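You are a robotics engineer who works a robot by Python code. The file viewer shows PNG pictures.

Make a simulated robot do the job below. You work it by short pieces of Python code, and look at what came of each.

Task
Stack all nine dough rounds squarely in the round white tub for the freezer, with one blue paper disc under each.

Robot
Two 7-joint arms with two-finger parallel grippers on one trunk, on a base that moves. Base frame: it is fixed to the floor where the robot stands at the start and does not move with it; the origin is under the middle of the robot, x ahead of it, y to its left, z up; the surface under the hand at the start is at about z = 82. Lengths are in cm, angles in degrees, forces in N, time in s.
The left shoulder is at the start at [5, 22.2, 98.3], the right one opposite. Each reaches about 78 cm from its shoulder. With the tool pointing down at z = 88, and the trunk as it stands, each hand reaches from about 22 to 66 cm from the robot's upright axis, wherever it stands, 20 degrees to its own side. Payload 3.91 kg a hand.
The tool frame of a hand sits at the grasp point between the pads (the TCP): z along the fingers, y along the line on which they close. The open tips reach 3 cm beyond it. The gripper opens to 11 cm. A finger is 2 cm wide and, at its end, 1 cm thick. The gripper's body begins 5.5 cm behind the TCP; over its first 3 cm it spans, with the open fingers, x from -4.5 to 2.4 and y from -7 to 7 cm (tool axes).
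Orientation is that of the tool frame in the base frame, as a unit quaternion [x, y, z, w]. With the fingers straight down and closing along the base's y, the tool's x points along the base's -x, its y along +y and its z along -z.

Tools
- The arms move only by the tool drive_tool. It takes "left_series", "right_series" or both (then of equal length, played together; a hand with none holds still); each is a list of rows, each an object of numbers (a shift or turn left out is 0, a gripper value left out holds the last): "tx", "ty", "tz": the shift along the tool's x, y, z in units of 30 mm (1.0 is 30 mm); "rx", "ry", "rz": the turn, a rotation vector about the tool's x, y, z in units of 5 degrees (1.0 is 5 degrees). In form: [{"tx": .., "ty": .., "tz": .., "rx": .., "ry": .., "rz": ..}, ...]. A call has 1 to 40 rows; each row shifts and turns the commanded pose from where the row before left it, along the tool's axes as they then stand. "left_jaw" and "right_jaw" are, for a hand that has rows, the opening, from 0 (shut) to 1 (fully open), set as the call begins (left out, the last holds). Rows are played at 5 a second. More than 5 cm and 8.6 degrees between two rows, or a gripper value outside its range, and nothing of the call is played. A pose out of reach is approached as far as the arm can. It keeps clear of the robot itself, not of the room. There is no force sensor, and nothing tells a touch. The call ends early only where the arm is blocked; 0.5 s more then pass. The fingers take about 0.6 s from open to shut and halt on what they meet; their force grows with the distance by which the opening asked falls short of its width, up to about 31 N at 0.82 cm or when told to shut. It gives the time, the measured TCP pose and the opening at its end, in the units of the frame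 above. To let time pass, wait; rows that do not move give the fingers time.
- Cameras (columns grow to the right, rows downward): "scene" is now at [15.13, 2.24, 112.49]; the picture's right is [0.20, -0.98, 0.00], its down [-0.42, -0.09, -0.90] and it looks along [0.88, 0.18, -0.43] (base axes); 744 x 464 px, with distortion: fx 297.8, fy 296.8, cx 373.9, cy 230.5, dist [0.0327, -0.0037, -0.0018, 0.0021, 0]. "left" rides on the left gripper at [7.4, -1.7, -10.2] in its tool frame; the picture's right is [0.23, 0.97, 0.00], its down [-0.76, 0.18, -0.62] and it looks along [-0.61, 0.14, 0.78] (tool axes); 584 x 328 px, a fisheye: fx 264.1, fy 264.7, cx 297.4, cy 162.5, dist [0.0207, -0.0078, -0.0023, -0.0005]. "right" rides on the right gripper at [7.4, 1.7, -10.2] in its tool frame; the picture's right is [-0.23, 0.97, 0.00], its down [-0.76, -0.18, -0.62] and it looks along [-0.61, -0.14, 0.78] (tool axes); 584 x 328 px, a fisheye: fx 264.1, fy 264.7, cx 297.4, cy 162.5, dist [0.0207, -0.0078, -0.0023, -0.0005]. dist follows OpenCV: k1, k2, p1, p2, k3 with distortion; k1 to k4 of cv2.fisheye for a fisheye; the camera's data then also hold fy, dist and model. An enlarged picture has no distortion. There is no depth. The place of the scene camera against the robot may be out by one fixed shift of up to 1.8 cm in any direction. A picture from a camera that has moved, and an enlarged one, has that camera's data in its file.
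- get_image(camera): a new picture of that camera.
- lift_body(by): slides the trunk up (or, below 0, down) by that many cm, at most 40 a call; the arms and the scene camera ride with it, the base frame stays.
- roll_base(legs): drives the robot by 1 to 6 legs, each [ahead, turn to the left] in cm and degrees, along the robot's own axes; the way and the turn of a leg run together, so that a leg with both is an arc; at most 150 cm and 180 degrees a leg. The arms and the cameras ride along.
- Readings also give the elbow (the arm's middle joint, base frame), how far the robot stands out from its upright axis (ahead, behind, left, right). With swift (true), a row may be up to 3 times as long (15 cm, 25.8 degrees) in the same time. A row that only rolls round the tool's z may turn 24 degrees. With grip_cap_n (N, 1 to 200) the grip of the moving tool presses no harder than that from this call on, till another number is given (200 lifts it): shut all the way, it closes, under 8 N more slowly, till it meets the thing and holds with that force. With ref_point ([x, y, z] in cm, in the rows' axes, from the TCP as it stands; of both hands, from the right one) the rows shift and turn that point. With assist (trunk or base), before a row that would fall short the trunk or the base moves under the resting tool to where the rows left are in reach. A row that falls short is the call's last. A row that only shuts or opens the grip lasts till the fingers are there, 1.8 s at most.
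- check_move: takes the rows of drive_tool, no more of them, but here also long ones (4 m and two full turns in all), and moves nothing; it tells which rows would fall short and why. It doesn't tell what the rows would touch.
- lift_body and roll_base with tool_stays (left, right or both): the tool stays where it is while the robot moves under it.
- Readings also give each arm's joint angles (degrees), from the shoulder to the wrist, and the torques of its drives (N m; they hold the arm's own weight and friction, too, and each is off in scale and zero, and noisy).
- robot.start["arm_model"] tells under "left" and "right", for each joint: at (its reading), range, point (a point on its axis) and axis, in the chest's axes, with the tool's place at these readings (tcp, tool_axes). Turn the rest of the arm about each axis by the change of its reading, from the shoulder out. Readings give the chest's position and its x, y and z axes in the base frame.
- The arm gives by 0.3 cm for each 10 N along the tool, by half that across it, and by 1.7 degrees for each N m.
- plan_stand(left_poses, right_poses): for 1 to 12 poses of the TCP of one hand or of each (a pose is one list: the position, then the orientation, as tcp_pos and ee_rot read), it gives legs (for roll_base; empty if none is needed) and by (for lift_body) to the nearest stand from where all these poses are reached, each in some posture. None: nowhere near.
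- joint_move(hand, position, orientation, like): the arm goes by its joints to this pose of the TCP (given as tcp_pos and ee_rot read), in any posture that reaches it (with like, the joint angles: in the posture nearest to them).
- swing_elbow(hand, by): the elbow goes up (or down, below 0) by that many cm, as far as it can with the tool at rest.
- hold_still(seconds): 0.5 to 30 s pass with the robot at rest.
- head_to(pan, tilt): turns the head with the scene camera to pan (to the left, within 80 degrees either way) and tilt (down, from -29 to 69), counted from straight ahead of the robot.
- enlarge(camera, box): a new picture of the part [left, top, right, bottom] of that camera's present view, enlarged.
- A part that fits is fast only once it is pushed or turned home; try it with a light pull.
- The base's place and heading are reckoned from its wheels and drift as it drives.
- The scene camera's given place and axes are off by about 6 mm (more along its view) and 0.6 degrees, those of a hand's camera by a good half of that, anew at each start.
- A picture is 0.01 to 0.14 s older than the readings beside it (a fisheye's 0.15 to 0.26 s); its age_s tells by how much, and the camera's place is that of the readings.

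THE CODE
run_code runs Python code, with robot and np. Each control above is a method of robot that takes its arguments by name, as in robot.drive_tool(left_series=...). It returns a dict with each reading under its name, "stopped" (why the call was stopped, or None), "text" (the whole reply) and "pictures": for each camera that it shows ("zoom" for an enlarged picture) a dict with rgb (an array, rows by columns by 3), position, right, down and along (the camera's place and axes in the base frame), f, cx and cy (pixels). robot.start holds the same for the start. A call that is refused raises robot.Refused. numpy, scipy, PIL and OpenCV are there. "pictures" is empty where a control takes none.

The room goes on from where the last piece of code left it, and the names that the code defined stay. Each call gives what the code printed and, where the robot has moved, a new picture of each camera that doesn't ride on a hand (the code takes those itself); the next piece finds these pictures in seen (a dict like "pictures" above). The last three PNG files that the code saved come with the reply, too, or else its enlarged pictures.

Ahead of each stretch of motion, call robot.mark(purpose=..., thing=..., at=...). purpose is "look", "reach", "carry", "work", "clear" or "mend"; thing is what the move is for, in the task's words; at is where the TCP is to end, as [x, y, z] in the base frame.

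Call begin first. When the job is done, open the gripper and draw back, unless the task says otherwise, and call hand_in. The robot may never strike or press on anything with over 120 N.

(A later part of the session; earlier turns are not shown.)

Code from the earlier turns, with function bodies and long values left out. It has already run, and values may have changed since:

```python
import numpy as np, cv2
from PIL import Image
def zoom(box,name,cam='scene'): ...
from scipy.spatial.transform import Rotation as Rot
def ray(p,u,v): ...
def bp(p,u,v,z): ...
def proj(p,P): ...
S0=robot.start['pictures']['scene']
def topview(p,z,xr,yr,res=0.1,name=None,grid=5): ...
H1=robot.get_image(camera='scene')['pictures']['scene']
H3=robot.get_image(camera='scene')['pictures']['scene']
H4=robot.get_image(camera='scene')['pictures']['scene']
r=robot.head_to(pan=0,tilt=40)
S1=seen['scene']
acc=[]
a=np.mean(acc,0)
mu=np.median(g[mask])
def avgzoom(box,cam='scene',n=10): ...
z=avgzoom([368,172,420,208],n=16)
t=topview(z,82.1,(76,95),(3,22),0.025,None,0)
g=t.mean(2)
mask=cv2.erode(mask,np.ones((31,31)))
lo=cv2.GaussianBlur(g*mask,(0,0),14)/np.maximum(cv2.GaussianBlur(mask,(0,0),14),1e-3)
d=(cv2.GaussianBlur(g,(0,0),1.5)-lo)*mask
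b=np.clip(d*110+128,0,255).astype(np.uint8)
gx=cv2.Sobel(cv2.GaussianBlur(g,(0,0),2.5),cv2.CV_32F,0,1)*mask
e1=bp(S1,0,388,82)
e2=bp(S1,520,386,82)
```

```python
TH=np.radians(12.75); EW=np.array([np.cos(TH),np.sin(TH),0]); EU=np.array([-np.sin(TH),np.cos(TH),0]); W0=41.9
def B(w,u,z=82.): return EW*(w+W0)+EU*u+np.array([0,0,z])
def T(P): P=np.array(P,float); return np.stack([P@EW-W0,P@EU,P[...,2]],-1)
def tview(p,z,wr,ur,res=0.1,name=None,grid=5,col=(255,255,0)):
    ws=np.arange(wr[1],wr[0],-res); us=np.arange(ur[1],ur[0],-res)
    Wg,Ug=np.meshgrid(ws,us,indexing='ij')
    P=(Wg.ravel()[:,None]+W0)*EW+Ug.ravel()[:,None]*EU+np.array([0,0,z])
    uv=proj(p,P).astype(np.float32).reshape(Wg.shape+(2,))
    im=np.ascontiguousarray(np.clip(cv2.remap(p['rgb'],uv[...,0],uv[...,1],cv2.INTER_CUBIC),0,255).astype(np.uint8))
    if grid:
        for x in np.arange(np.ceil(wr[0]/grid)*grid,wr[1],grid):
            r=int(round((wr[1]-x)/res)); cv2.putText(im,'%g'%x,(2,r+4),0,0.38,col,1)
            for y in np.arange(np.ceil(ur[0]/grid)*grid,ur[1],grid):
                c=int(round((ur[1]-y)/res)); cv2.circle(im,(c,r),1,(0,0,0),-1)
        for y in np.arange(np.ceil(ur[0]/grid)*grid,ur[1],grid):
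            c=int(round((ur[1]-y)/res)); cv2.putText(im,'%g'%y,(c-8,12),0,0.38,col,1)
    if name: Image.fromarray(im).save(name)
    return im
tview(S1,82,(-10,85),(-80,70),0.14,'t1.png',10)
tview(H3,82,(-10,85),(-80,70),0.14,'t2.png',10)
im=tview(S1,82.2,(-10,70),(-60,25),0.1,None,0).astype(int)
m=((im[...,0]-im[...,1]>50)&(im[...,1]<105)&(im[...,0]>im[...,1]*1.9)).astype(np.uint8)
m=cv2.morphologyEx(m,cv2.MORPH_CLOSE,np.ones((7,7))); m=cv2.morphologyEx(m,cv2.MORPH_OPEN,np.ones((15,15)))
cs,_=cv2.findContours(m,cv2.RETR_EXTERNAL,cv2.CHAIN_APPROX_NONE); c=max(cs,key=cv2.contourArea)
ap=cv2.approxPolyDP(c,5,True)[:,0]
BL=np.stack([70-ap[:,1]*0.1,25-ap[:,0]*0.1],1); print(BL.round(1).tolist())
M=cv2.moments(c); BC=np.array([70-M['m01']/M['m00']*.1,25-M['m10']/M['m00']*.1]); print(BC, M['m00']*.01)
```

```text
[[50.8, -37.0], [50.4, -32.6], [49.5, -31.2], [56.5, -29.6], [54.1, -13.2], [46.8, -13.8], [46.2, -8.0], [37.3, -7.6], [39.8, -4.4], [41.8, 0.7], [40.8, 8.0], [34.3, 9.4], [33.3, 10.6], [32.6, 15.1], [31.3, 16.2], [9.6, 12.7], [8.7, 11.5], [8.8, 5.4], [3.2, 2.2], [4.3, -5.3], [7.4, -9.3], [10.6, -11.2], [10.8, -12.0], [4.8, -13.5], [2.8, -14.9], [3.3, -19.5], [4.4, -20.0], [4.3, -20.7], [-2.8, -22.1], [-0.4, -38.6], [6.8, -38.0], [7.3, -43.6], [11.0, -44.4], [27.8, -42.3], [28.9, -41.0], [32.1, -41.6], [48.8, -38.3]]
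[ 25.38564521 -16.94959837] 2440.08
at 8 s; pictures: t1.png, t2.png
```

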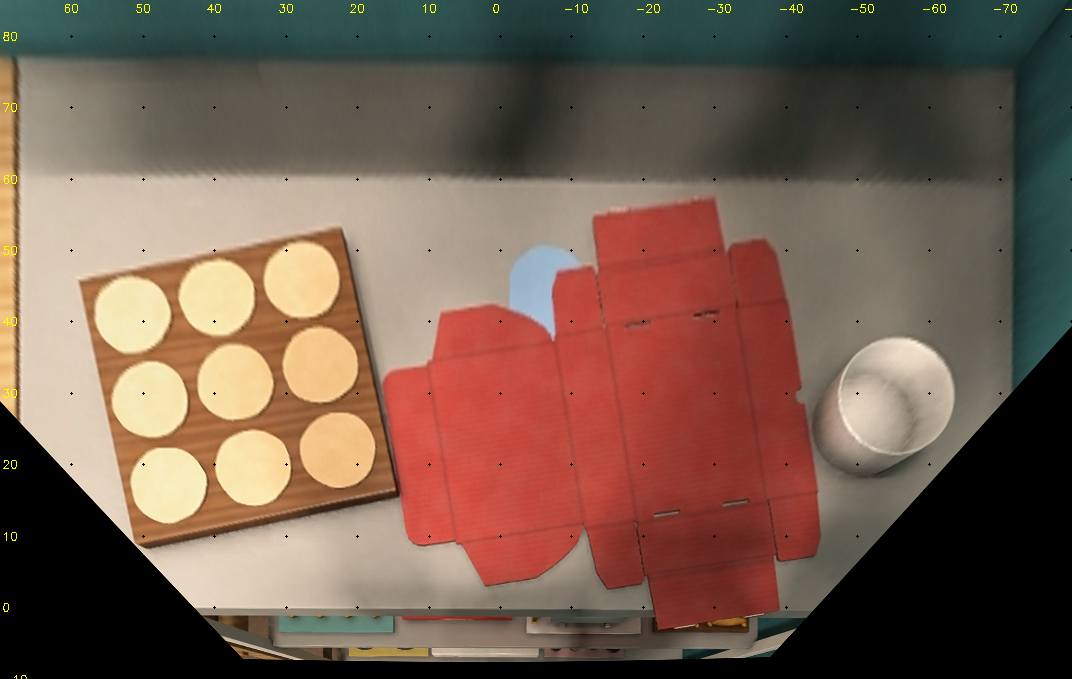

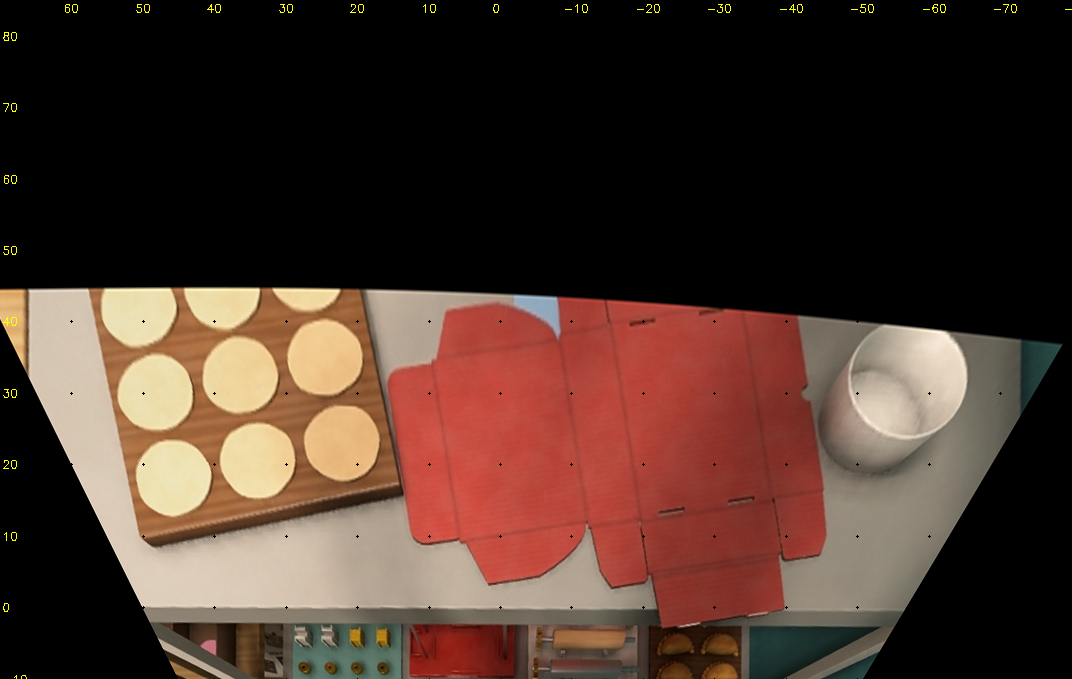

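```python
from scipy.optimize import least_squares
AM=robot.start['arm_model']
def fk(side,q):
    m=AM[side]; R=np.eye(3); t=np.zeros(3); pts=[]
    for i in range(7):
        a=np.array(m['axis'][i],float); a/=np.linalg.norm(a); p=np.array(m['point'][i],float)
        pts.append(R@p+t)
        Ri=Rot.from_rotvec(a*np.radians(q[i]-m['at'][i])).as_matrix()
        t=R@(p-Ri@p)+t; R=R@Ri
    return R@np.array(m['tcp'])+t, R@np.array(m['tool_axes']).T, np.array(pts)
for s in ('left','right'):
    p,R,pts=fk(s,np.zeros(7)); print(s,p.round(1),R.round(2).T.tolist(),pts.round(1).tolist())
# tub rim fit from three head views
def ellipse_pts(p,P): return proj(p,P)
zt=avgzoom([590,190,730,280],n=3); Image.fromarray(zt['rgb'].astype(np.uint8)).save('z1.png')
print({k:v for k,v in zt.items() if k!='rgb'})
```

```text
left [  5.   22.2 -77.6] [[-1.0, -0.0, -0.0], [-0.0, 1.0, -0.0], [0.0, -0.0, -1.0]] [[5.0, 15.8, 0.0], [5.0, 22.2, 0.0], [5.0, 22.2, -8.9], [7.0, 22.2, -29.8], [5.0, 22.2, -39.0], [5.0, 22.2, -58.6], [5.0, 22.2, -64.1]]
right [  5.  -22.2 -77.6] [[-1.0, 0.0, -0.0], [0.0, 1.0, 0.0], [0.0, 0.0, -1.0]] [[5.0, -15.8, 0.0], [5.0, -22.2, 0.0], [5.0, -22.2, -8.9], [7.0, -22.2, -29.8], [5.0, -22.2, -39.0], [5.0, -22.2, -58.6], [5.0, -22.2, -64.1]]
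{'position': array([ 25.77,   4.51, 119.72]), 'right': array([ 0.2222, -0.975 ,  0.    ]), 'down': array([-0.627 , -0.1429, -0.7658]), 'along': array([ 0.7467,  0.1701, -0.6431]), 'f': 1551.2, 'cx': -1068.2, 'cy': 206.1, 'age_s': 0.037}
at 8 s; pictures: z1.png
```

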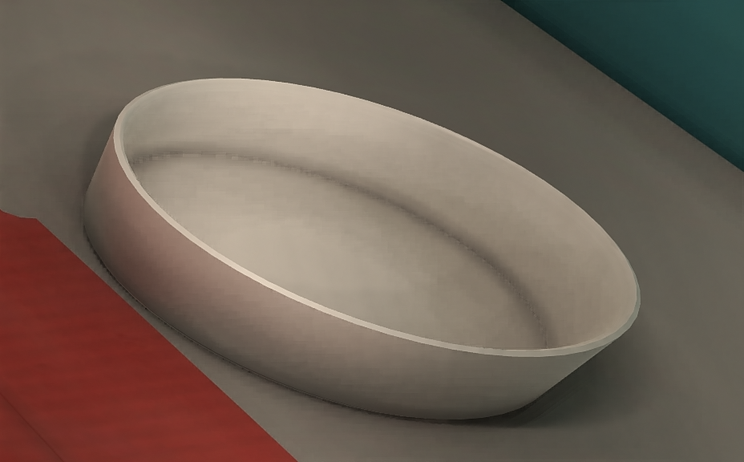

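```python
rim=[(114,135),(130,100),(170,82),(220,78),(300,85),(400,110),(500,155),(580,210),(630,265),(641,300),(625,335),(590,351),(540,357),(470,352),(400,338),(300,302),(200,250),(140,195)]
foot=[(84,228),(100,260),(130,292),(200,344),(280,384),(360,410),(440,420),(490,417),(520,408)]
inn=[(140,160),(200,153),(300,168),(400,208),(480,255),(530,300),(548,335)]
def res(x):
    cw,cu,r1,r0,h=x
    a=[np.hypot(*(T(bp(zt,u,v,82+h))[:2]-[cw,cu]))-r1 for u,v in rim]
    b=[np.hypot(*(T(bp(zt,u,v,82.05))[:2]-[cw,cu]))-r0 for u,v in foot]
    return np.array(a+b)
s=least_squares(res,[25,-51,7.3,7,4]); print(s.x.round(2),np.abs(s.fun).max())
for zz in (82.2,82.4): print([np.hypot(*(T(bp(zt,u,v,zz))[:2]-s.x[:2])).round(2) for u,v in inn])
# rounds in several views
def blobs(p,z,wr,ur,res=0.1,kind='dough'):
    im=tview(p,z,wr,ur,res,None,0).astype(int)
    if kind=='dough': m=(im[...,0]>175)&(im[...,1]>140)&(im[...,0]-im[...,2]>35)&(im[...,2]>95)&(im[...,1]>0.74*im[...,0])
    else: m=(im[...,2]-im[...,0]>15)&(im[...,2]>90)
    m=cv2.morphologyEx(m.astype(np.uint8),cv2.MORPH_OPEN,np.ones((7,7)))
    n,lab,st,ce=cv2.connectedComponentsWithStats(m)
    return [(round(wr[1]-ce[i][1]*res,2),round(ur[1]-ce[i][0]*res,2),round(2*np.sqrt(st[i][4]/np.pi)*res,2)) for i in range(1,n) if st[i][4]*res*res>20]
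for z in (83,83.6):
  for nm,p in (('S0',S0),('S1',S1),('H1',H1),('H4',H4)):
    print(z,nm,np.array(blobs(p,z,(5,55),(10,60))).tolist())
```

```text
[ 25.36 -50.51   7.41   6.98   3.4 ] 0.1424377918026387
[np.float64(6.78), np.float64(6.88), np.float64(7.0), np.float64(6.83), np.float64(6.9), np.float64(6.95), np.float64(6.85)]
[np.float64(6.63), np.float64(6.61), np.float64(6.64), np.float64(6.46), np.float64(6.57), np.float64(6.71), np.float64(6.69)]
83 S0 [[41.68, 40.14, 30.62], [33.63, 24.61, 10.59], [31.38, 36.38, 10.67], [29.16, 48.15, 10.78], [21.94, 22.16, 10.45], [19.62, 33.88, 10.57], [17.34, 45.63, 10.68], [8.08, 15.26, 8.15], [6.87, 38.06, 8.98]]
83 S1 [[50.51, 41.39, 19.2], [44.25, 27.04, 10.44], [41.87, 38.59, 10.52], [39.54, 50.18, 10.6], [25.0, 56.2, 13.6], [32.64, 24.56, 10.28], [30.29, 36.16, 10.41], [27.94, 47.72, 10.49], [21.08, 22.12, 10.26], [18.68, 33.68, 10.37], [16.34, 45.26, 10.43], [7.2, 32.87, 11.39]]
83 H1 [[38.3, 40.46, 36.24], [31.91, 23.65, 10.4], [29.7, 35.28, 10.5], [27.51, 46.94, 10.72], [20.46, 21.28, 10.28], [18.2, 32.88, 10.42], [15.95, 44.55, 10.64], [7.59, 15.62, 7.48], [6.13, 33.39, 7.05]]
83 H4 [[43.92, 26.7, 10.36], [41.5, 38.19, 10.41], [39.12, 49.65, 10.45], [32.4, 24.26, 10.23], [29.98, 35.79, 10.32], [24.24, 56.11, 11.43], [27.6, 47.23, 10.39], [20.87, 21.85, 10.2], [18.45, 33.34, 10.3], [16.07, 44.8, 10.35], [6.97, 31.36, 9.58]]
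83.6 S0 [[40.18, 39.96, 31.46], [32.4, 24.09, 10.37], [30.21, 35.61, 10.45], [28.03, 47.15, 10.56], [20.95, 21.69, 10.23], [18.68, 33.16, 10.35], [16.44, 44.69, 10.45], [7.73, 15.1, 7.5], [6.43, 35.23, 7.16]]
83.6 S1 [[41.36, 45.79, 24.55], [43.27, 26.58, 10.27], [40.92, 37.95, 10.34], [38.63, 49.34, 10.43], [31.85, 24.14, 10.11], [29.54, 35.54, 10.25], [27.23, 46.92, 10.32], [20.48, 21.73, 10.09], [18.12, 33.11, 10.21], [15.8, 44.49, 10.25], [7.01, 32.19, 10.67]]
83.6 H1 [[36.78, 40.45, 36.01], [30.53, 23.31, 10.18], [28.38, 34.68, 10.27], [26.23, 46.09, 10.49], [19.32, 20.99, 10.05], [17.12, 32.33, 10.2], [14.92, 43.75, 10.41], [7.23, 15.56, 6.58]]
83.6 H4 [[42.78, 26.23, 10.17], [40.41, 37.5, 10.22], [38.08, 48.76, 10.26], [31.47, 23.83, 10.05], [29.1, 35.14, 10.14], [23.34, 55.56, 11.88], [26.75, 46.38, 10.2], [20.16, 21.45, 10.01], [17.78, 32.74, 10.11], [15.45, 43.99, 10.16], [6.73, 30.75, 8.81]]
at 8 s; pictures: none, as the robot has not moved
```

```python
st=robot.head_to.__self__ if False else None
STATE=dict(r)   # last readings
def upd(r):
    for k,v in r.items():
        if k not in('pictures',): STATE[k]=v
    return r
def pose(side): return np.array(STATE[side+'_tcp_pos'],float), Rot.from_quat(STATE[side+'_ee_rot']).as_matrix()
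RT=np.stack([EW,EU,[0,0,1]],1)   # bench axes in base
def ori(yaw=0,tilt=0,roll=0):
    # tool down, closing along u; yaw about up (deg), tilt>0: fingers point away along the yawed heading, roll: about heading
    R0=np.diag([-1.,1,-1])
    return RT@Rot.from_euler('z',yaw,degrees=True).as_matrix()@Rot.from_euler('x',roll,degrees=True).as_matrix()@Rot.from_euler('y',-tilt,degrees=True).as_matrix()@R0
def chest(): return np.array(STATE['chest position'],float), np.array(STATE['chest axes'],float).T
def ik(side,P,R,q0,ch=None,wq=0.002):
    c,C=ch or chest(); pl=C.T@(P-c); Rl=C.T@R; rg=np.array(AM[side]['range'])
    q0=np.clip(np.array(q0,float),rg[:,0]+1,rg[:,1]-1)
    def f(q):
        p,Rq,_=fk(side,q)
        return np.concatenate([p-pl,Rot.from_matrix(Rl.T@Rq).as_rotvec()*30,wq*(q-q0)])
    s=least_squares(f,q0,bounds=(rg[:,0],rg[:,1]))
    _,_,pts=fk(side,s.x)
    return s.x,np.linalg.norm(s.fun[:6]),T(c+C@pts[3])
def rows_from(P0,R0,poses):
    rows=[]
    for P,R in poses:
        t=R0.T@(P-P0)/3.; rv=np.degrees(Rot.from_matrix(R0.T@R).as_rotvec())/5.
        rows.append(dict(tx=float(t[0]),ty=float(t[1]),tz=float(t[2]),rx=float(rv[0]),ry=float(rv[1]),rz=float(rv[2])))
        P0,R0=P,R
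    return rows
def path(P0,R0,wps,v=4.0,va=7.5,blend=3.0,ease=True,n=None,vend=None):
    # wps: list of (P,R); rounded corners, eased ends; v cm/row, va deg/row
    Ps=[P0]+[w[0] for w in wps]; Rs=[R0]+[w[1] for w in wps]
    dP=[P0];dR=[Rot.from_matrix(R0).as_quat()]
    for i in range(len(wps)):
        rv=Rot.from_matrix(Rs[i].T@Rs[i+1]).as_rotvec()
        L=max(np.linalg.norm(Ps[i+1]-Ps[i])/v,np.degrees(np.linalg.norm(rv))/va); m=max(1,int(np.ceil(L*20)))
        for k in range(1,m+1):
            dP.append(Ps[i]+(Ps[i+1]-Ps[i])*k/m); q=Rot.from_matrix(Rs[i]@Rot.from_rotvec(rv*k/m).as_matrix()).as_quat()
            dR.append(q if q@dR[-1]>0 else -q)
    X=np.hstack([np.array(dP),np.array(dR)]); N=len(X)
    h=int(blend/v*20)
    if h>0 and len(wps)>1:
        Y=X.copy()
        for i in range(N):
            k=min(h,i,N-1-i); Y[i]=X[i-k:i+k+1].mean(0)
        X=Y
    L=(N-1)/20.
    ta=min(1.5,L) if ease else 0
    Tt=L+ta
    nn=n or max(1,int(np.ceil(Tt)))
    out=[]
    for k in range(1,nn+1):
        t=Tt*k/nn
        if ta>0 and t<ta: s=t*t/(2*ta)
        elif ta>0 and t>Tt-ta: s=L-(Tt-t)**2/(2*ta)
        else: s=t-ta/2
        x=np.clip(s*20,0,N-1); i=min(int(x),N-2); f=x-i; y=X[i]*(1-f)+X[i+1]*f
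        out.append((y[:3],Rot.from_quat(y[3:]/np.linalg.norm(y[3:])).as_matrix()))
    out[-1]=(Ps[-1],Rs[-1])
    return out
def preview(side,poses,q=None,ch=None,every=3):
    q=np.array(STATE[side+'_joint angles'] if q is None else q,float)
    for i,(P,R) in enumerate(poses):
        q,e,el=ik(side,P,R,q,ch)
        if i%every==0 or i==len(poses)-1 or e>0.2: print(i,T(P).round(1),q.round(0),round(e,2),'elbow',el.round(0))
    return q
print(T(chest()[0]), T(pose('right')[0]), T(pose('left')[0]))
for yaw in (90,-90):
    print('yaw',yaw)
    P0,R0=pose('right')
    ps=path(P0,R0,[(B(18.1,-50.5,94),ori(yaw)),(B(18.1,-50.5,86.3),ori(yaw))])
    q=preview('right',ps,every=6)
    print(robot.check_move(right_series=rows_from(P0,R0,ps))['text'])
    ps2=path(*ps[-1],[(B(18.1,-50.5,93),ori(yaw)),(B(-0.5,21,93),ori(yaw)),(B(-0.5,21,86.3),ori(yaw))])
    q=preview('right',ps2,q,every=6)
```

```text
[-30.02624025  -1.12833033 108.28      ] [  9.89743848  -7.15806304 119.44      ] [  3.8247459   20.74006781 117.85      ]
yaw 90
0 [ 10.1  -8.2 118.8] [ 124.   19.  -81.   77.  -60.  115. -115.] 0.0 elbow [ -1. -31. 125.]
6 [ 13.7 -27.3 107.6] [ 104.   51.  -75.   95.  -78.  115. -172.] 0.85 elbow [ -5. -45. 114.]
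7 [ 14.3 -30.5 105.7] [  98.   54.  -69.  102.  -81.  115. -172.] 5.0 elbow [ -6. -46. 112.]
8 [ 14.9 -33.8 103.8] [  93.   57.  -66.  107.  -83.  115. -172.] 9.33 elbow [ -7. -47. 110.]
9 [ 15.5 -37.  101.9] [  89.   59.  -65.  112.  -85.  115. -172.] 13.76 elbow [ -8. -48. 109.]
10 [ 16.2 -40.2 100. ] [  87.   60.  -65.  116.  -88.  115. -172.] 18.23 elbow [ -8. -48. 108.]
11 [ 16.8 -43.5  98.1] [ 138.   53. -147.  123. -100.   68. -172.] 21.54 elbow [-11. -47. 121.]
12 [ 17.4 -46.7  96.2] [ 132.   54. -147.  122. -109.   67. -172.] 24.56 elbow [-10. -47. 119.]
13 [ 17.9 -49.5  94.1] [ 125.   55. -147.  120. -119.   64. -172.] 27.03 elbow [ -9. -47. 117.]
14 [ 18.1 -50.5  90.9] [ 118.   56. -147.  116. -127.   59. -172.] 27.02 elbow [ -9. -47. 115.]
15 [ 18.1 -50.5  87.5] [ 111.   58. -147.  111. -134.   52. -172.] 25.83 elbow [ -9. -48. 113.]
16 [ 18.1 -50.5  86.3] [ 108.   59. -147.  109. -138.   49. -172.] 25.36 elbow [ -9. -48. 112.]
right hand would fall short: row 7, 8, 9, 10, 11, 12, 13, 14, 15 (row 7: joint 6, 7 at its end (1 is at the shoulder); short by 0.4 cm and 1.0 degrees; another posture of the arm reaches the last pose; with assist the robot looks for a place from which the rows are in reach)
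0 [ 18.1 -50.5  87.5] [ 111.   58. -147.  111. -134.   52. -172.] 25.85 elbow [ -9. -48. 113.]
1 [ 18.1 -50.4  90.9] [ 118.   56. -147.  116. -127.   60. -172.] 27.0 elbow [ -9. -47. 115.]
2 [ 17.6 -48.6  92.9] [ 124.   54. -147.  121. -120.   64. -172.] 26.55 elbow [ -9. -47. 117.]
3 [ 16.6 -44.9  93. ] [ 127.   52. -147.  125. -116.   64. -172.] 24.36 elbow [ -8. -46. 118.]
4 [ 15.7 -41.1  93. ] [ 129.   49. -147.  128. -112.   63. -172.] 22.05 elbow [ -8. -45. 120.]
5 [ 14.7 -37.4  93. ] [ 131.   46. -147.  130. -108.   62. -172.] 19.75 elbow [ -8. -44. 121.]
6 [ 13.7 -33.6  93. ] [ 133.   43. -147.  132. -104.   59. -172.] 17.52 elbow [ -7. -43. 122.]
7 [ 12.7 -29.8  93. ] [ 134.   39. -147.  133. -101.   56. -172.] 15.4 elbow [ -7. -41. 124.]
8 [ 11.7 -26.1  93. ] [ 136.   35. -147.  133.  -97.   51. -172.] 13.44 elbow [ -6. -39. 125.]
9 [ 10.8 -22.3  93. ] [ 138.   30. -147.  133.  -93.   47. -172.] 11.72 elbow [ -6. -37. 127.]
10 [  9.8 -18.5  93. ] [ 102.   41.  -97.  129.  -90.   89. -172.] 10.05 elbow [ -2. -41. 113.]
11 [  8.8 -14.8  93. ] [  91.   36.  -83.  125.  -90.   99. -172.] 7.97 elbow [  0. -39. 109.]
12 [  7.8 -11.   93. ] [  88.   31.  -81.  122.  -90.  100. -172.] 6.04 elbow [  2. -37. 108.]
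13 [ 6.8 -7.2 93. ] [  88.   25.  -80.  118.  -90.  100. -172.] 4.32 elbow [  3. -34. 108.]
14 [ 5.9 -3.4 93. ] [  88.   19.  -80.  114.  -90.  100. -172.] 2.84 elbow [  4. -31. 107.]
15 [ 4.9  0.3 93. ] [  88.   13.  -81.  109.  -90.   99. -172.] 1.63 elbow [  5. -28. 108.]
16 [ 3.9  4.1 93. ] [  89.    6.  -82.  103.  -90.   98. -172.] 0.71 elbow [  5. -24. 108.]
18 [ 1.9 11.6 93. ] [  90.   -8.  -83.   90.  -90.   97. -172.] 0.0 elbow [  4. -17. 108.]
20 [ 0.  19.1 92.9] [  92.  -23.  -85.   74.  -90.   95. -172.] 0.31 elbow [  2. -10. 109.]
21 [-0.5 20.9 90.9] [  94.  -23.  -90.   75.  -87.   88. -172.] 1.6 elbow [  2. -10. 110.]
22 [-0.5 21.  87.5] [  86.  -23.  -90.   75.  -94.   89. -172.] 1.68 elbow [  2. -10. 106.]
23 [-0.5 21.  86.3] [  84.  -23.  -91.   75.  -96.   89. -172.] 1.68 elbow [  1. -10. 105.]
yaw -90
0 [ 10.1  -8.2 118.8] [ 125.   19.  -82.   77.  -60.  115. -111.] 0.0 elbow [ -1. -31. 125.]
6 [ 13.7 -27.3 107.6] [117.  51. -93.  94. -71. 107. -93.] 0.0 elbow [ -7. -45. 117.]
12 [ 17.4 -46.7  96.2] [ 107.   65. -101.   75.  -84.   96.  -88.] 0.0 elbow [-11. -50. 112.]
16 [ 18.1 -50.5  86.3] [  95.   65. -105.   67.  -84.   82.  -88.] 0.0 elbow [-10. -49. 109.]
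every row is in reach
0 [ 18.1 -50.5  87.5] [  97.   65. -104.   67.  -84.   84.  -88.] 0.0 elbow [-11. -49. 110.]
6 [ 13.7 -33.6  93. ] [ 105.   64. -102.  101.  -83.   90.  -53.] 0.0 elbow [-11. -49. 112.]
12 [  7.8 -11.   93. ] [104.  35. -99. 114. -80.  85. -12.] 0.0 elbow [ -0. -39. 114.]
18 [ 1.9 11.6 93. ] [103.  -8. -95.  90. -77.  83.   7.] 0.0 elbow [  3. -17. 115.]
21 [-0.5 20.9 90.9] [ 94. -23. -90.  75. -86.  88.   8.] 1.6 elbow [  2. -10. 110.]
22 [-0.5 21.  87.5] [ 86. -23. -90.  75. -94.  89.   8.] 1.68 elbow [  2. -10. 106.]
23 [-0.5 21.  86.3] [ 83. -23. -90.  74. -97.  89.   8.] 1.67 elbow [  1. -10. 105.]
at 8 s; pictures: scene
```

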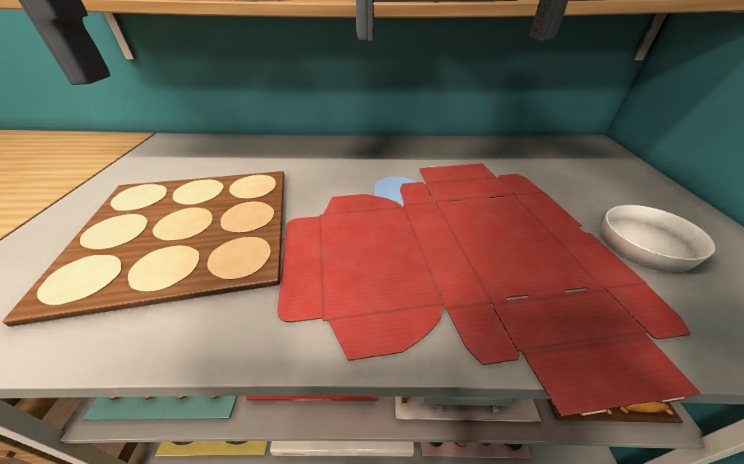

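```python
def rimpt(cw,cu,yaw,z,r=7.25):
    a=np.radians(yaw); yv=np.array([-np.sin(a),np.cos(a)])  # tool y in (w,u)
    return B(cw-r*yv[0],cu-r*yv[1],z)
P0,R0=pose('right')
wps=[(rimpt(25.4,-50.5,-90,94),ori(-90)),(rimpt(25.4,-50.5,-90,86.3),ori(-90)),(rimpt(25.4,-50.5,-90,92),ori(-90)),(rimpt(6.2,20,-35,92),ori(-35)),(rimpt(6.2,20,-35,86.3),ori(-35))]
print(robot.check_move(right_series=rows_from(P0,R0,wps))['text'])
q=preview('right',path(P0,R0,wps),every=8)
def hor(yaw,pitch,camleft=True):
    # fingers along heading yaw, pitched down by pitch; closing vertical
    z=Rot.from_euler('zy',[0,0]).apply([1,0,0])
    Rz=Rot.from_euler('z',yaw,degrees=True).as_matrix()@Rot.from_euler('y',pitch,degrees=True).as_matrix()
    M=np.array([[0,1,0],[0,0,1],[1,0,0]],float).T if camleft else np.array([[0,-1,0],[0,0,-1],[1,0,0]],float).T
    return RT@Rz@M
rng=np.random.default_rng(0)
def allik(side,P,R,n=60,ch=None):
    rg=np.array(AM[side]['range']); out=[]
    for i in range(n):
        q,e,el=ik(side,P,R,rng.uniform(rg[:,0],rg[:,1]),ch,wq=1e-4)
        if e<0.1 and all(np.abs(q-o[0]).max()>25 for o in out): out.append((q,el))
    return out
for cl in (True,False):
  for yaw in (0,25):
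    print('camleft',cl,'yaw',yaw)
    for q,el in allik('right',B(-3.5,-25,82.1),hor(yaw,0,cl),30): print('  ',q.round(0),el.round(0))
```

```text
every row is in reach
0 [ 10.1  -8.3 118.8] [ 125.   20.  -82.   77.  -60.  115. -111.] 0.0 elbow [ -1. -31. 125.]
8 [ 15.2 -35.  103.1] [114.  60. -97.  91. -78. 104. -90.] 0.0 elbow [-10. -48. 115.]
16 [ 18.  -49.8  91.2] [ 101.   65. -103.   69.  -85.   89.  -87.] 0.0 elbow [-11. -50. 111.]
24 [ 10.5 -19.8  92. ] [ 103.   49. -100.  113.  -83.   86.  -53.] 0.0 elbow [ -4. -44. 113.]
32 [ 2.8 11.  92. ] [100.  -7. -94.  90. -80.  85. -46.] 0.0 elbow [  4. -18. 113.]
35 [ 2.  14.1 86.3] [  95.  -14. -100.   84.  -84.   80.  -48.] 0.0 elbow [  3. -14. 110.]
camleft True yaw 0
   [  55.   55. -147.  134.  106.  114.   29.] [-11. -47.  97.]
   [ -59.   28.   -9.  134. -115.  -32. -145.] [-46. -37.  93.]
   [-58. -15.  11. 134. -53.  24. 142.] [-48. -16.  91.]
   [ -60.    6.    1.  134. -164.  -16. -101.] [-50. -26.  92.]
   [  32.   66. -120.  134.  -81.  -99. -154.] [-18. -50.  96.]
   [-60.  -2.   5. 134. 164. -16. -71.] [-50. -22.  92.]
   [   1.   69.  -86.  134.  -86.  -86. -156.] [-24. -50.  96.]
   [  17.   68. -103.  134.   97.   92.   25.] [-21. -50.  96.]
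   [153. 115. 125. 134.  90.  75.  24.] [-30. -50.  95.]
   [ -44.   55.  -33.  134.  -95.  -61. -156.] [-36. -47.  94.]
   [-56. -23.  16. 134. 116. -31. -29.] [-47. -12.  91.]
   [-60.  14.  -3. 134.  43.  20.  54.] [-49. -31.  92.]
   [-60.  -0.   4. 134.  -7.  16. 100.] [-50. -24.  92.]
camleft True yaw 25
   [-57.  14.  16. 130. -43.  31. 151.] [-48. -31.  91.]
   [ 136.  101.  147.  130. -107.  -57. -130.] [-28. -52. 102.]
   [-39. -23.  39. 130. 100. -69.  -3.] [-41. -13.  85.]
   [  24.   83. -106.  130.   79.   68.   47.] [-23. -53. 103.]
   [  38.   83. -120.  130. -100.  -70. -133.] [-22. -53. 103.]
   [136. 101. 147. 130.  73.  57.  50.] [-28. -52. 102.]
   [  62.   79. -147.  130.   83.   75.   46.] [-20. -52. 104.]
   [-24.  82. -54. 130.  76.  62.  49.] [-26. -53. 103.]
   [   6.   83.  -86.  130. -102.  -66. -132.] [-24. -53. 103.]
   [ 170.   97.  110.  130. -103.  -64. -132.] [-25. -53. 103.]
   [  62.   79. -147.  130.  -97.  -75. -134.] [-20. -52. 104.]
   [170.  97. 110. 130.  77.  64.  48.] [-25. -53. 103.]
   [-48.  -9.  28. 130. -70.  53. 172.] [-46. -20.  87.]
camleft False yaw 0
   [-56. -23.  16. 134. 116. -31. 151.] [-47. -12.  91.]
   [-11.  68. -72. 134. -87. -82.  24.] [-27. -50.  95.]
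   [-42.  58. -36. 134. -94. -64.  24.] [-35. -48.  95.]
   [-59.  -5.   6. 134. -25.  17. -63.] [-50. -21.  92.]
   [ 170.  112.  107.  134.   93.   82. -156.] [-27. -50.  96.]
   [  55.   55. -147.  134.  -74. -114.   29.] [-11. -47.  97.]
   [  27.   67. -114.  134.  -82.  -97.   25.] [-20. -50.  96.]
   [-57. -17.  12. 134. -56.  26. -36.] [-48. -15.  91.]
   [-60.  -2.   5. 134. 164. -16. 109.] [-50. -22.  92.]
   [  23.   68. -109.  134.   98.   95. -155.] [-20. -50.  96.]
   [ -59.   24.   -7.  134.   60.   28. -141.] [-47. -35.  93.]
   [ 136.  125.  147.  134.   85.   61. -156.] [-36. -47.  94.]
camleft False yaw 25
   [-39. -23.  39. 130. -80.  69.  -3.] [-41. -13.  85.]
   [ 169.   97.  111.  130. -103.  -64.   48.] [-25. -53. 103.]
   [-57.  13.  16. 130. -44.  31. -29.] [-48. -31.  91.]
   [  62.   79. -147.  130.  -97.  -75.   46.] [-20. -52. 104.]
   [ 140.  100.  142.  130. -106.  -58.   50.] [-28. -52. 102.]
   [  52.   81. -135.  130.   82.   72. -134.] [-21. -52. 103.]
   [-48.  -9.  28. 130. 110. -53. 172.] [-46. -20.  87.]
   [ 146.   99.  136.  130.   75.   60. -131.] [-27. -53. 102.]
   [  16.   83.  -97.  130.   79.   67. -133.] [-24. -53. 103.]
   [ -21.   82.  -59.  130.   76.   62. -131.] [-26. -53. 103.]
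   [ 170.   97.  110.  130.   77.   64. -132.] [-25. -53. 103.]
   [ -12.   83.  -67.  130. -103.  -64.   48.] [-25. -53. 103.]
at 8 s; pictures: scene
```

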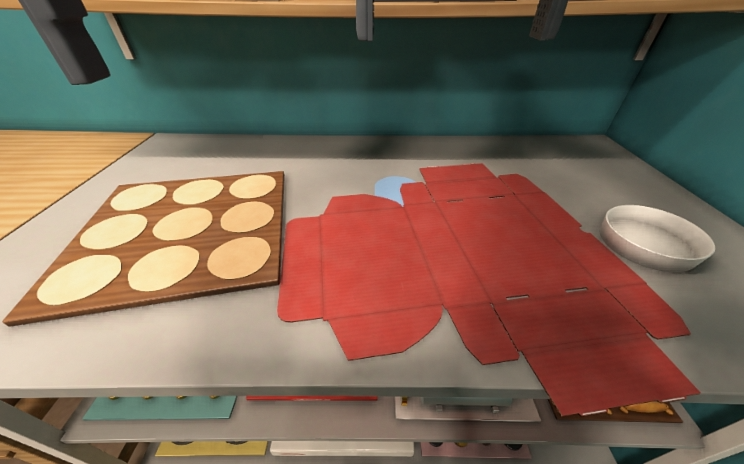

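```python
P0,R0=pose('left')
wps=[(B(12,38,104),ori(0)),(B(20,22,87),ori(0)),(B(30,46,87),ori(0,15)),(B(6,20,88),ori(0))]
ps=path(P0,R0,wps)
q=preview('left',ps,every=4)
print(robot.check_move(left_series=rows_from(P0,R0,ps))['text'])
for q,el in allik('left',B(29,30,87),ori(0),40): print('  ',q.round(0),el.round(0))
```

```text
0 [  4.3  21.7 117.1] [-14. 140.  45. 101. 141. -97.  41.] 0.0 elbow [-18.  39. 131.]
4 [  9.7  33.2 107.9] [-22. 126.  34.  99. 124. -92.  27.] 0.0 elbow [-17.  45. 125.]
8 [15.  31.9 97.6] [-40. 131.  34.  95. 120. -75.  26.] 0.0 elbow [-11.  43. 123.]
12 [20.3 23.3 87.3] [-60. 147.  39.  87. 120. -60.  35.] 0.0 elbow [ -2.  36. 120.]
16 [26.3 37.2 87. ] [-66. 138.  38.  67. 121. -57.  11.] 0.0 elbow [ -4.  40. 116.]
18 [29.2 44.2 87. ] [-66. 147.  12.  51. 157. -50. -16.] 0.31 elbow [ -1.  37. 117.]
20 [25.7 41.3 87.2] [-57. 147.   8.  67. 153. -44.  -9.] 0.0 elbow [ -3.  37. 120.]
24 [14.8 29.5 87.6] [-41. 147.  11. 104. 128. -40.  27.] 0.0 elbow [ -7.  37. 126.]
28 [ 6. 20. 88.] [-40. 147.  25. 124. 115. -46.  56.] 0.0 elbow [ -7.  37. 126.]
every row is in reach
   [ 97. -13. 112.  49.  71.  79. 147.] [  4.  16. 111.]
   [  66.   -2.   28.   49.  -28. -110.  -21.] [ 3. 21. 98.]
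   [  98.   31. -117.   49.  110.  -78.   14.] [  1.  35. 111.]
   [108.  -4. 147.  49.  36.  67. 156.] [  4.  20. 116.]
   [  83.   33.  -78.   49. -100.   92. -165.] [  1.  36. 105.]
   [ 65.  -0.  24.  49. 157. 111. 161.] [ 3. 22. 97.]
   [ 87. -15.  89.  49. -88. -88. -34.] [  4.  15. 107.]
   [  68.   25.  -36.   49. -136.  106. -172.] [ 1. 33. 99.]
   [  66.   21.  -27.   49.   35. -109.    5.] [ 1. 31. 98.]
   [ 107.   24. -145.   49.  -45.   69. -172.] [  2.  32. 115.]
   [ 103.   -9.  131.   49. -127.  -72.  -29.] [  4.  18. 114.]
   [  96.   32. -111.   49.  -74.   80. -165.] [  1.  35. 110.]
   [ 82.  33. -77.  49.  79. -92.  15.] [  1.  36. 105.]
   [ 84. -15.  81.  49. 100.  92. 146.] [  4.  15. 105.]
at 8 s; pictures: scene
```

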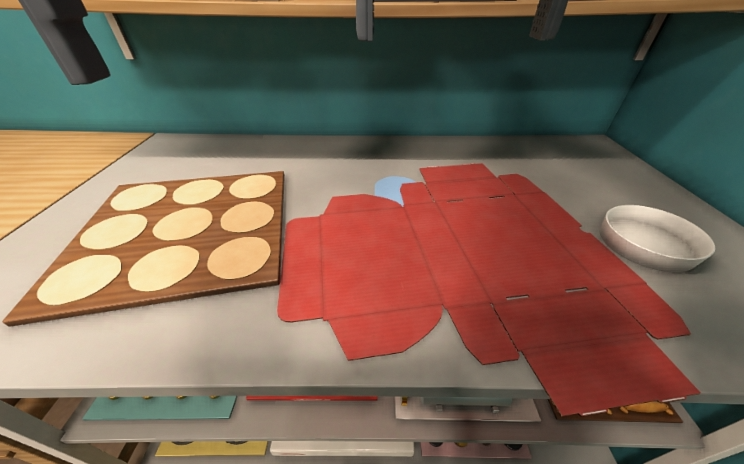

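```python
CMD={s:pose(s) for s in('left','right')}
def quat(R): return Rot.from_matrix(R).as_quat().tolist()
def show(r):
    for s in('left','right'):
        P,R=pose(s); d=R.T@(P-CMD[s][0]); e=np.degrees(Rot.from_matrix(CMD[s][1].T@R).as_rotvec())
        print(s,'wuz',T(P).round(2),'off',(T(P)-T(CMD[s][0])).round(2),'rot',e.round(1),'w',STATE[s+'_width'],'q',np.round(STATE[s+'_joint angles']).tolist(),'elb',T(STATE[s+'_elbow']).round(0))
    print('t',r.get('time_s'),'stopped',r.get('stopped'))
def go(left=None,right=None,lj=None,rj=None,cap=None,quiet=False,**kw):
    # left/right: lists of poses
    args={}; ps={'left':left,'right':right}
    n=max(len(p) for p in ps.values() if p)
    for s,p in ps.items():
        if p:
            p=list(p)+[p[-1]]*(n-len(p)); args[s+'_series']=rows_from(*CMD[s],p)
    if lj is not None: args['left_jaw']=float(np.clip(lj/11.,0,1))
    if rj is not None: args['right_jaw']=float(np.clip(rj/11.,0,1))
    if cap is not None: args['grip_cap_n']=cap
    r=upd(robot.drive_tool(**args,**kw))
    for s,p in ps.items():
        if p: CMD[s]=p[-1]
    if r.get('stopped'):
        print('STOPPED',r['stopped']); print(r['text'])
        for s,p in ps.items():
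            if p: CMD[s]=pose(s)
    if not quiet: show(r)
    return r
def P_(side,wps,**k): return path(*CMD[side],wps,**k)
def img(cam,name=None):
    p=robot.get_image(camera=cam)['pictures'][cam]
    if name: Image.fromarray(p['rgb']).save(name)
    return p
tgt=(B(12,44,103),ori(0))
q,e,el=ik('left',*tgt,[110,60,-115,105,110,-85,40]); print(q.round(0),e,el)
robot.mark(purpose='reach',thing='dough rounds',at=tgt[0].tolist())
r=upd(robot.joint_move(hand='left',position=tgt[0].tolist(),orientation=quat(tgt[1]),like=q.tolist())); CMD['left']=tgt; show(r)
tp=rimpt(25.4,-50.5,-90,86.3)
robot.mark(purpose='reach',thing='round white tub',at=tp.tolist())
r=go(right=P_('right',[(rimpt(25.4,-50.5,-90,93),ori(-90))]),rj=4.0)
R1=img('right','r.png'); L1=img('left','l.png')
```

```text
[ 126.   71. -111.   86.  100. -104.   14.] 0.0005172331334170584 [-15.46786983  48.6645022  114.45852692]
left wuz [ 12.03  44.03 102.96] off [ 0.03  0.03 -0.04] rot [-0.1 -0.1  0. ] w 11.01 q [119.0, 72.0, -102.0, 85.0, 98.0, -106.0, 14.0] elb [-15.  49. 114.]
right wuz [  9.9   -7.17 119.44] off [ 0.01 -0.01  0.  ] rot [0. 0. 0.] w 10.99 q [125.0, 17.0, -82.0, 76.0, -59.0, 114.0, -112.0] elb [ -1. -30. 126.]
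t 12.6 stopped None
left wuz [ 12.    44.03 102.93] off [-0.    0.03 -0.07] rot [ 0.  -0.1  0. ] w 11.01 q [120.0, 71.0, -102.0, 85.0, 98.0, -107.0, 14.0] elb [-15.  49. 113.]
right wuz [ 18.07 -50.3   92.79] off [-0.08  0.2  -0.21] rot [-0.2 -0.  -0.1] w 4.03 q [111.0, 64.0, -116.0, 68.0, -79.0, 87.0, -88.0] elb [-11. -49. 113.]
t 16.0 stopped None
at 16 s; pictures: scene, r.png, l.png
```

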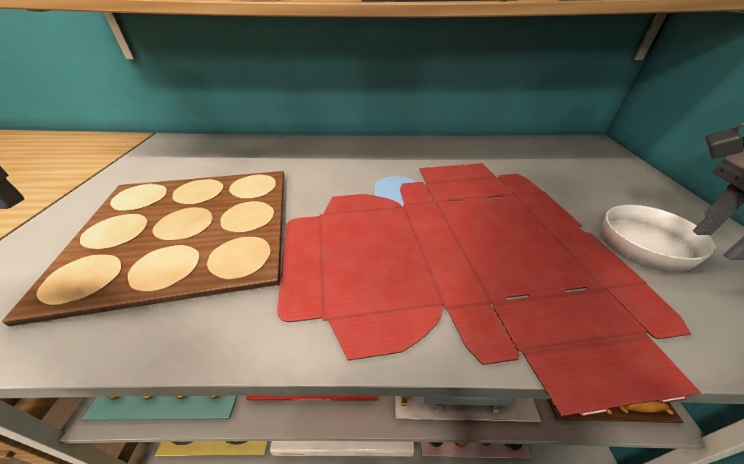

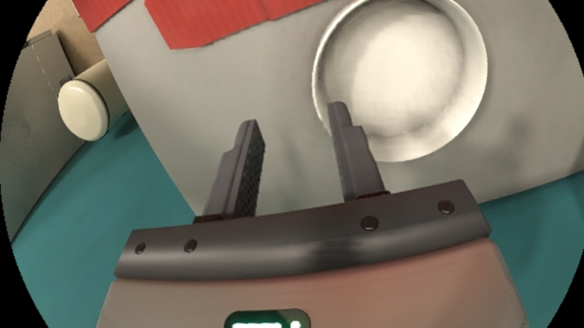

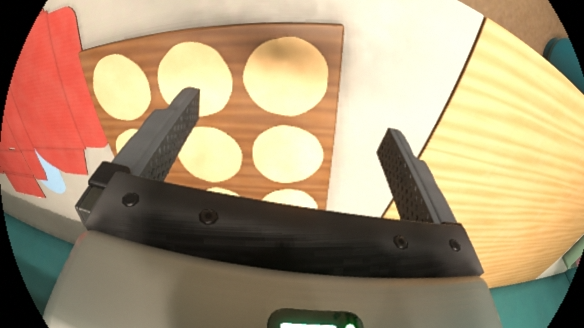

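```python
R1=img('right')
tview(R1,85.4,(10,40),(-66,-36),0.04,'t1.png',2,col=(255,0,0))
tview(L1,83.5,(5,45),(10,60),0.06,'t2.png',5,col=(0,0,255));
print(T(R1['position']))
```

```text
[ 19.68932098 -42.95169428 102.91      ]
at 16 s; pictures: t1.png, t2.png
```

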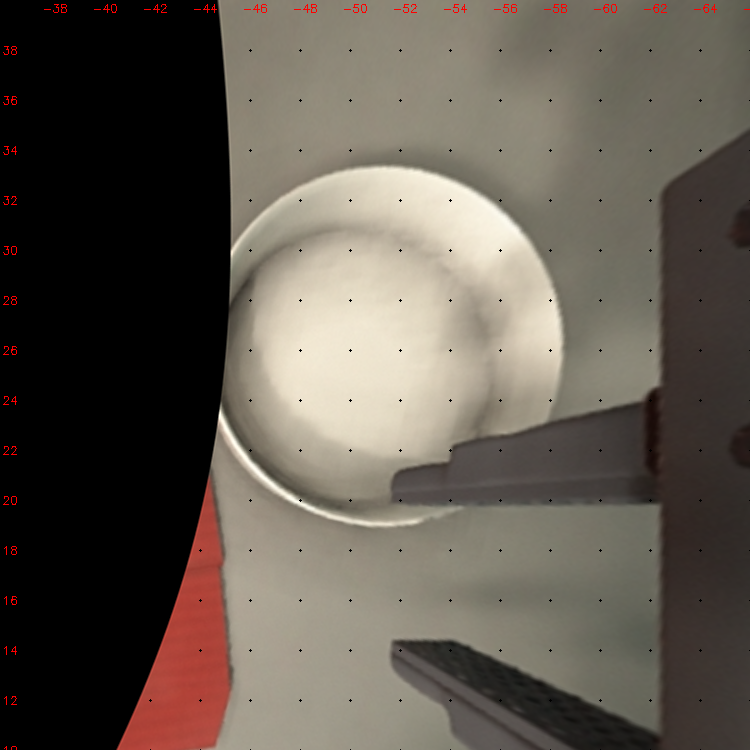

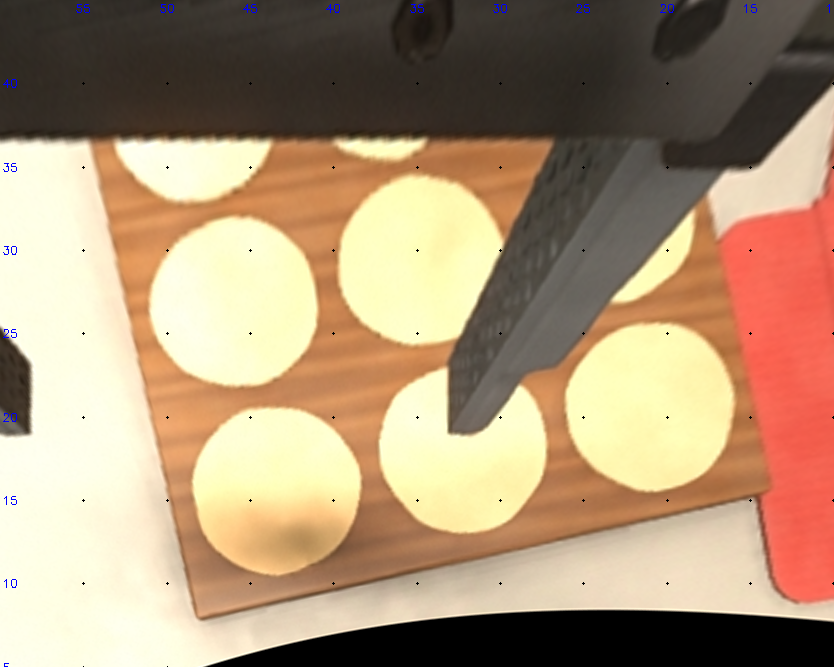

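```python
TUB0=(26.2,-51.3)
g=(rimpt(*TUB0,-90,86.2,7.3),ori(-90,0,7))
r=go(right=P_('right',[(g[0]+np.array([0,0,3.5])-0.4*EW,g[1]),g],v=3))
R2=img('right','r1.png')
r=go(right=[g],rj=0)
R3=img('right','r2.png')
print(STATE['right_joint torques'])
```

```text
left wuz [ 12.01  44.03 102.92] off [ 0.01  0.03 -0.08] rot [ 0.  -0.1  0. ] w 11.01 q [120.0, 71.0, -102.0, 85.0, 98.0, -107.0, 14.0] elb [-15.  49. 113.]
right wuz [ 18.85 -51.16  85.98] off [-0.05  0.14 -0.22] rot [ 0.4  0.2 -0.2] w 4.03 q [103.0, 67.0, -116.0, 71.0, -81.0, 72.0, -88.0] elb [-12. -50. 110.]
t 17.7 stopped None
left wuz [ 12.01  44.03 102.93] off [ 0.01  0.03 -0.07] rot [ 0.  -0.1  0. ] w 11.01 q [120.0, 71.0, -102.0, 85.0, 98.0, -107.0, 14.0] elb [-15.  49. 113.]
right wuz [ 18.75 -51.04  85.91] off [-0.15  0.26 -0.29] rot [ 0.3  0.2 -0.2] w 0.23 q [103.0, 67.0, -116.0, 71.0, -81.0, 72.0, -88.0] elb [-12. -50. 110.]
t 18.5 stopped None
[6.59, -0.48, 6.09, -2.03, -0.01, -0.2, -0.07]
at 19 s; pictures: scene, r1.png, r2.png
```

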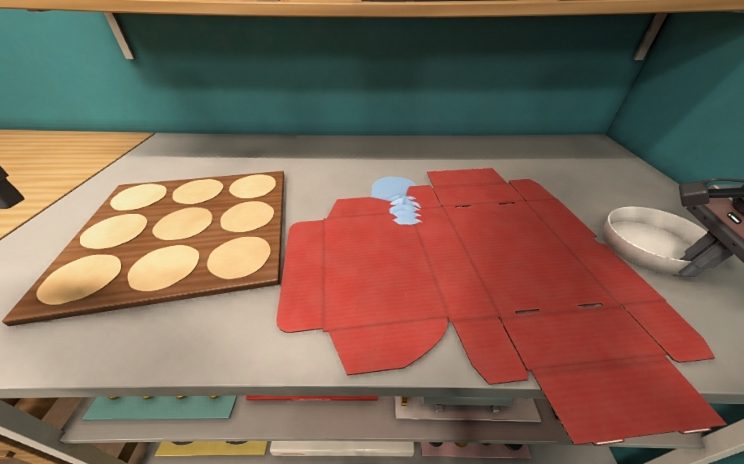

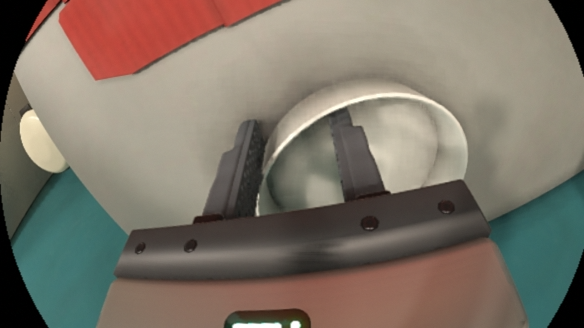

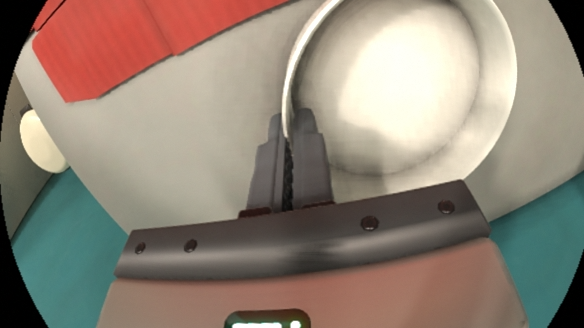

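```python
S2=img('scene')
z1=zoom([350,160,470,235],'z1.png')
z2=zoom([590,170,744,290],'z2.png')
tview(S2,82.2,(-12,65),(-70,30),0.1,'t1.png',10);
print(robot.get_image(camera='right')['text'])
```

```text
taken
at 19 s; pictures: z1.png, z2.png, t1.png
```

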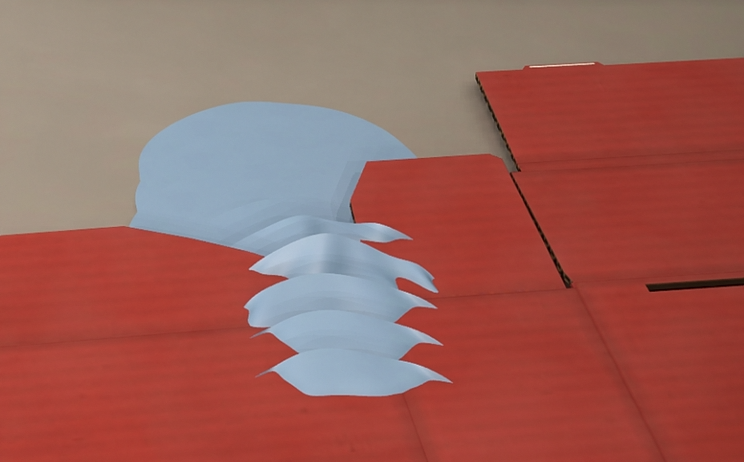

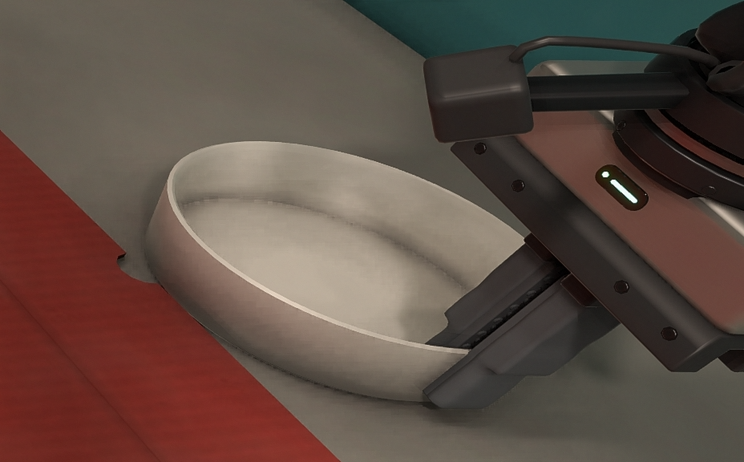

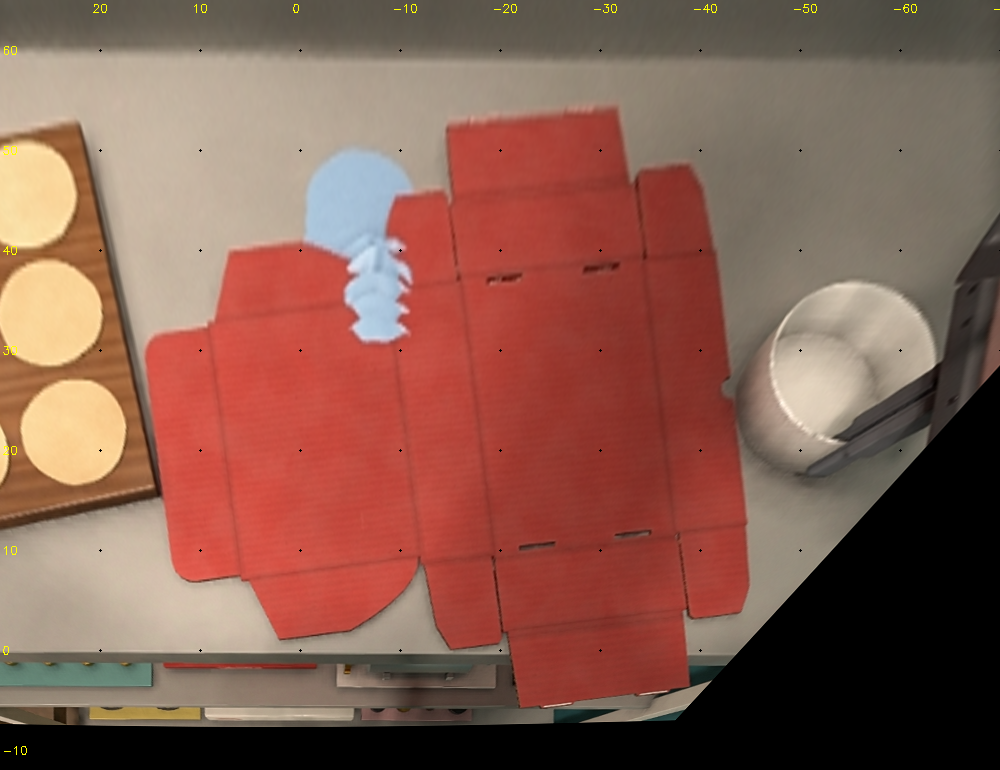

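```python
z1=zoom([378,188,436,228],'z1.png')
z2=zoom([10,120,100,215],'z2.png','left')
z3=zoom([260,290,560,420],'z3.png')
```

```text
at 19 s; pictures: z1.png, z2.png, z3.png
```

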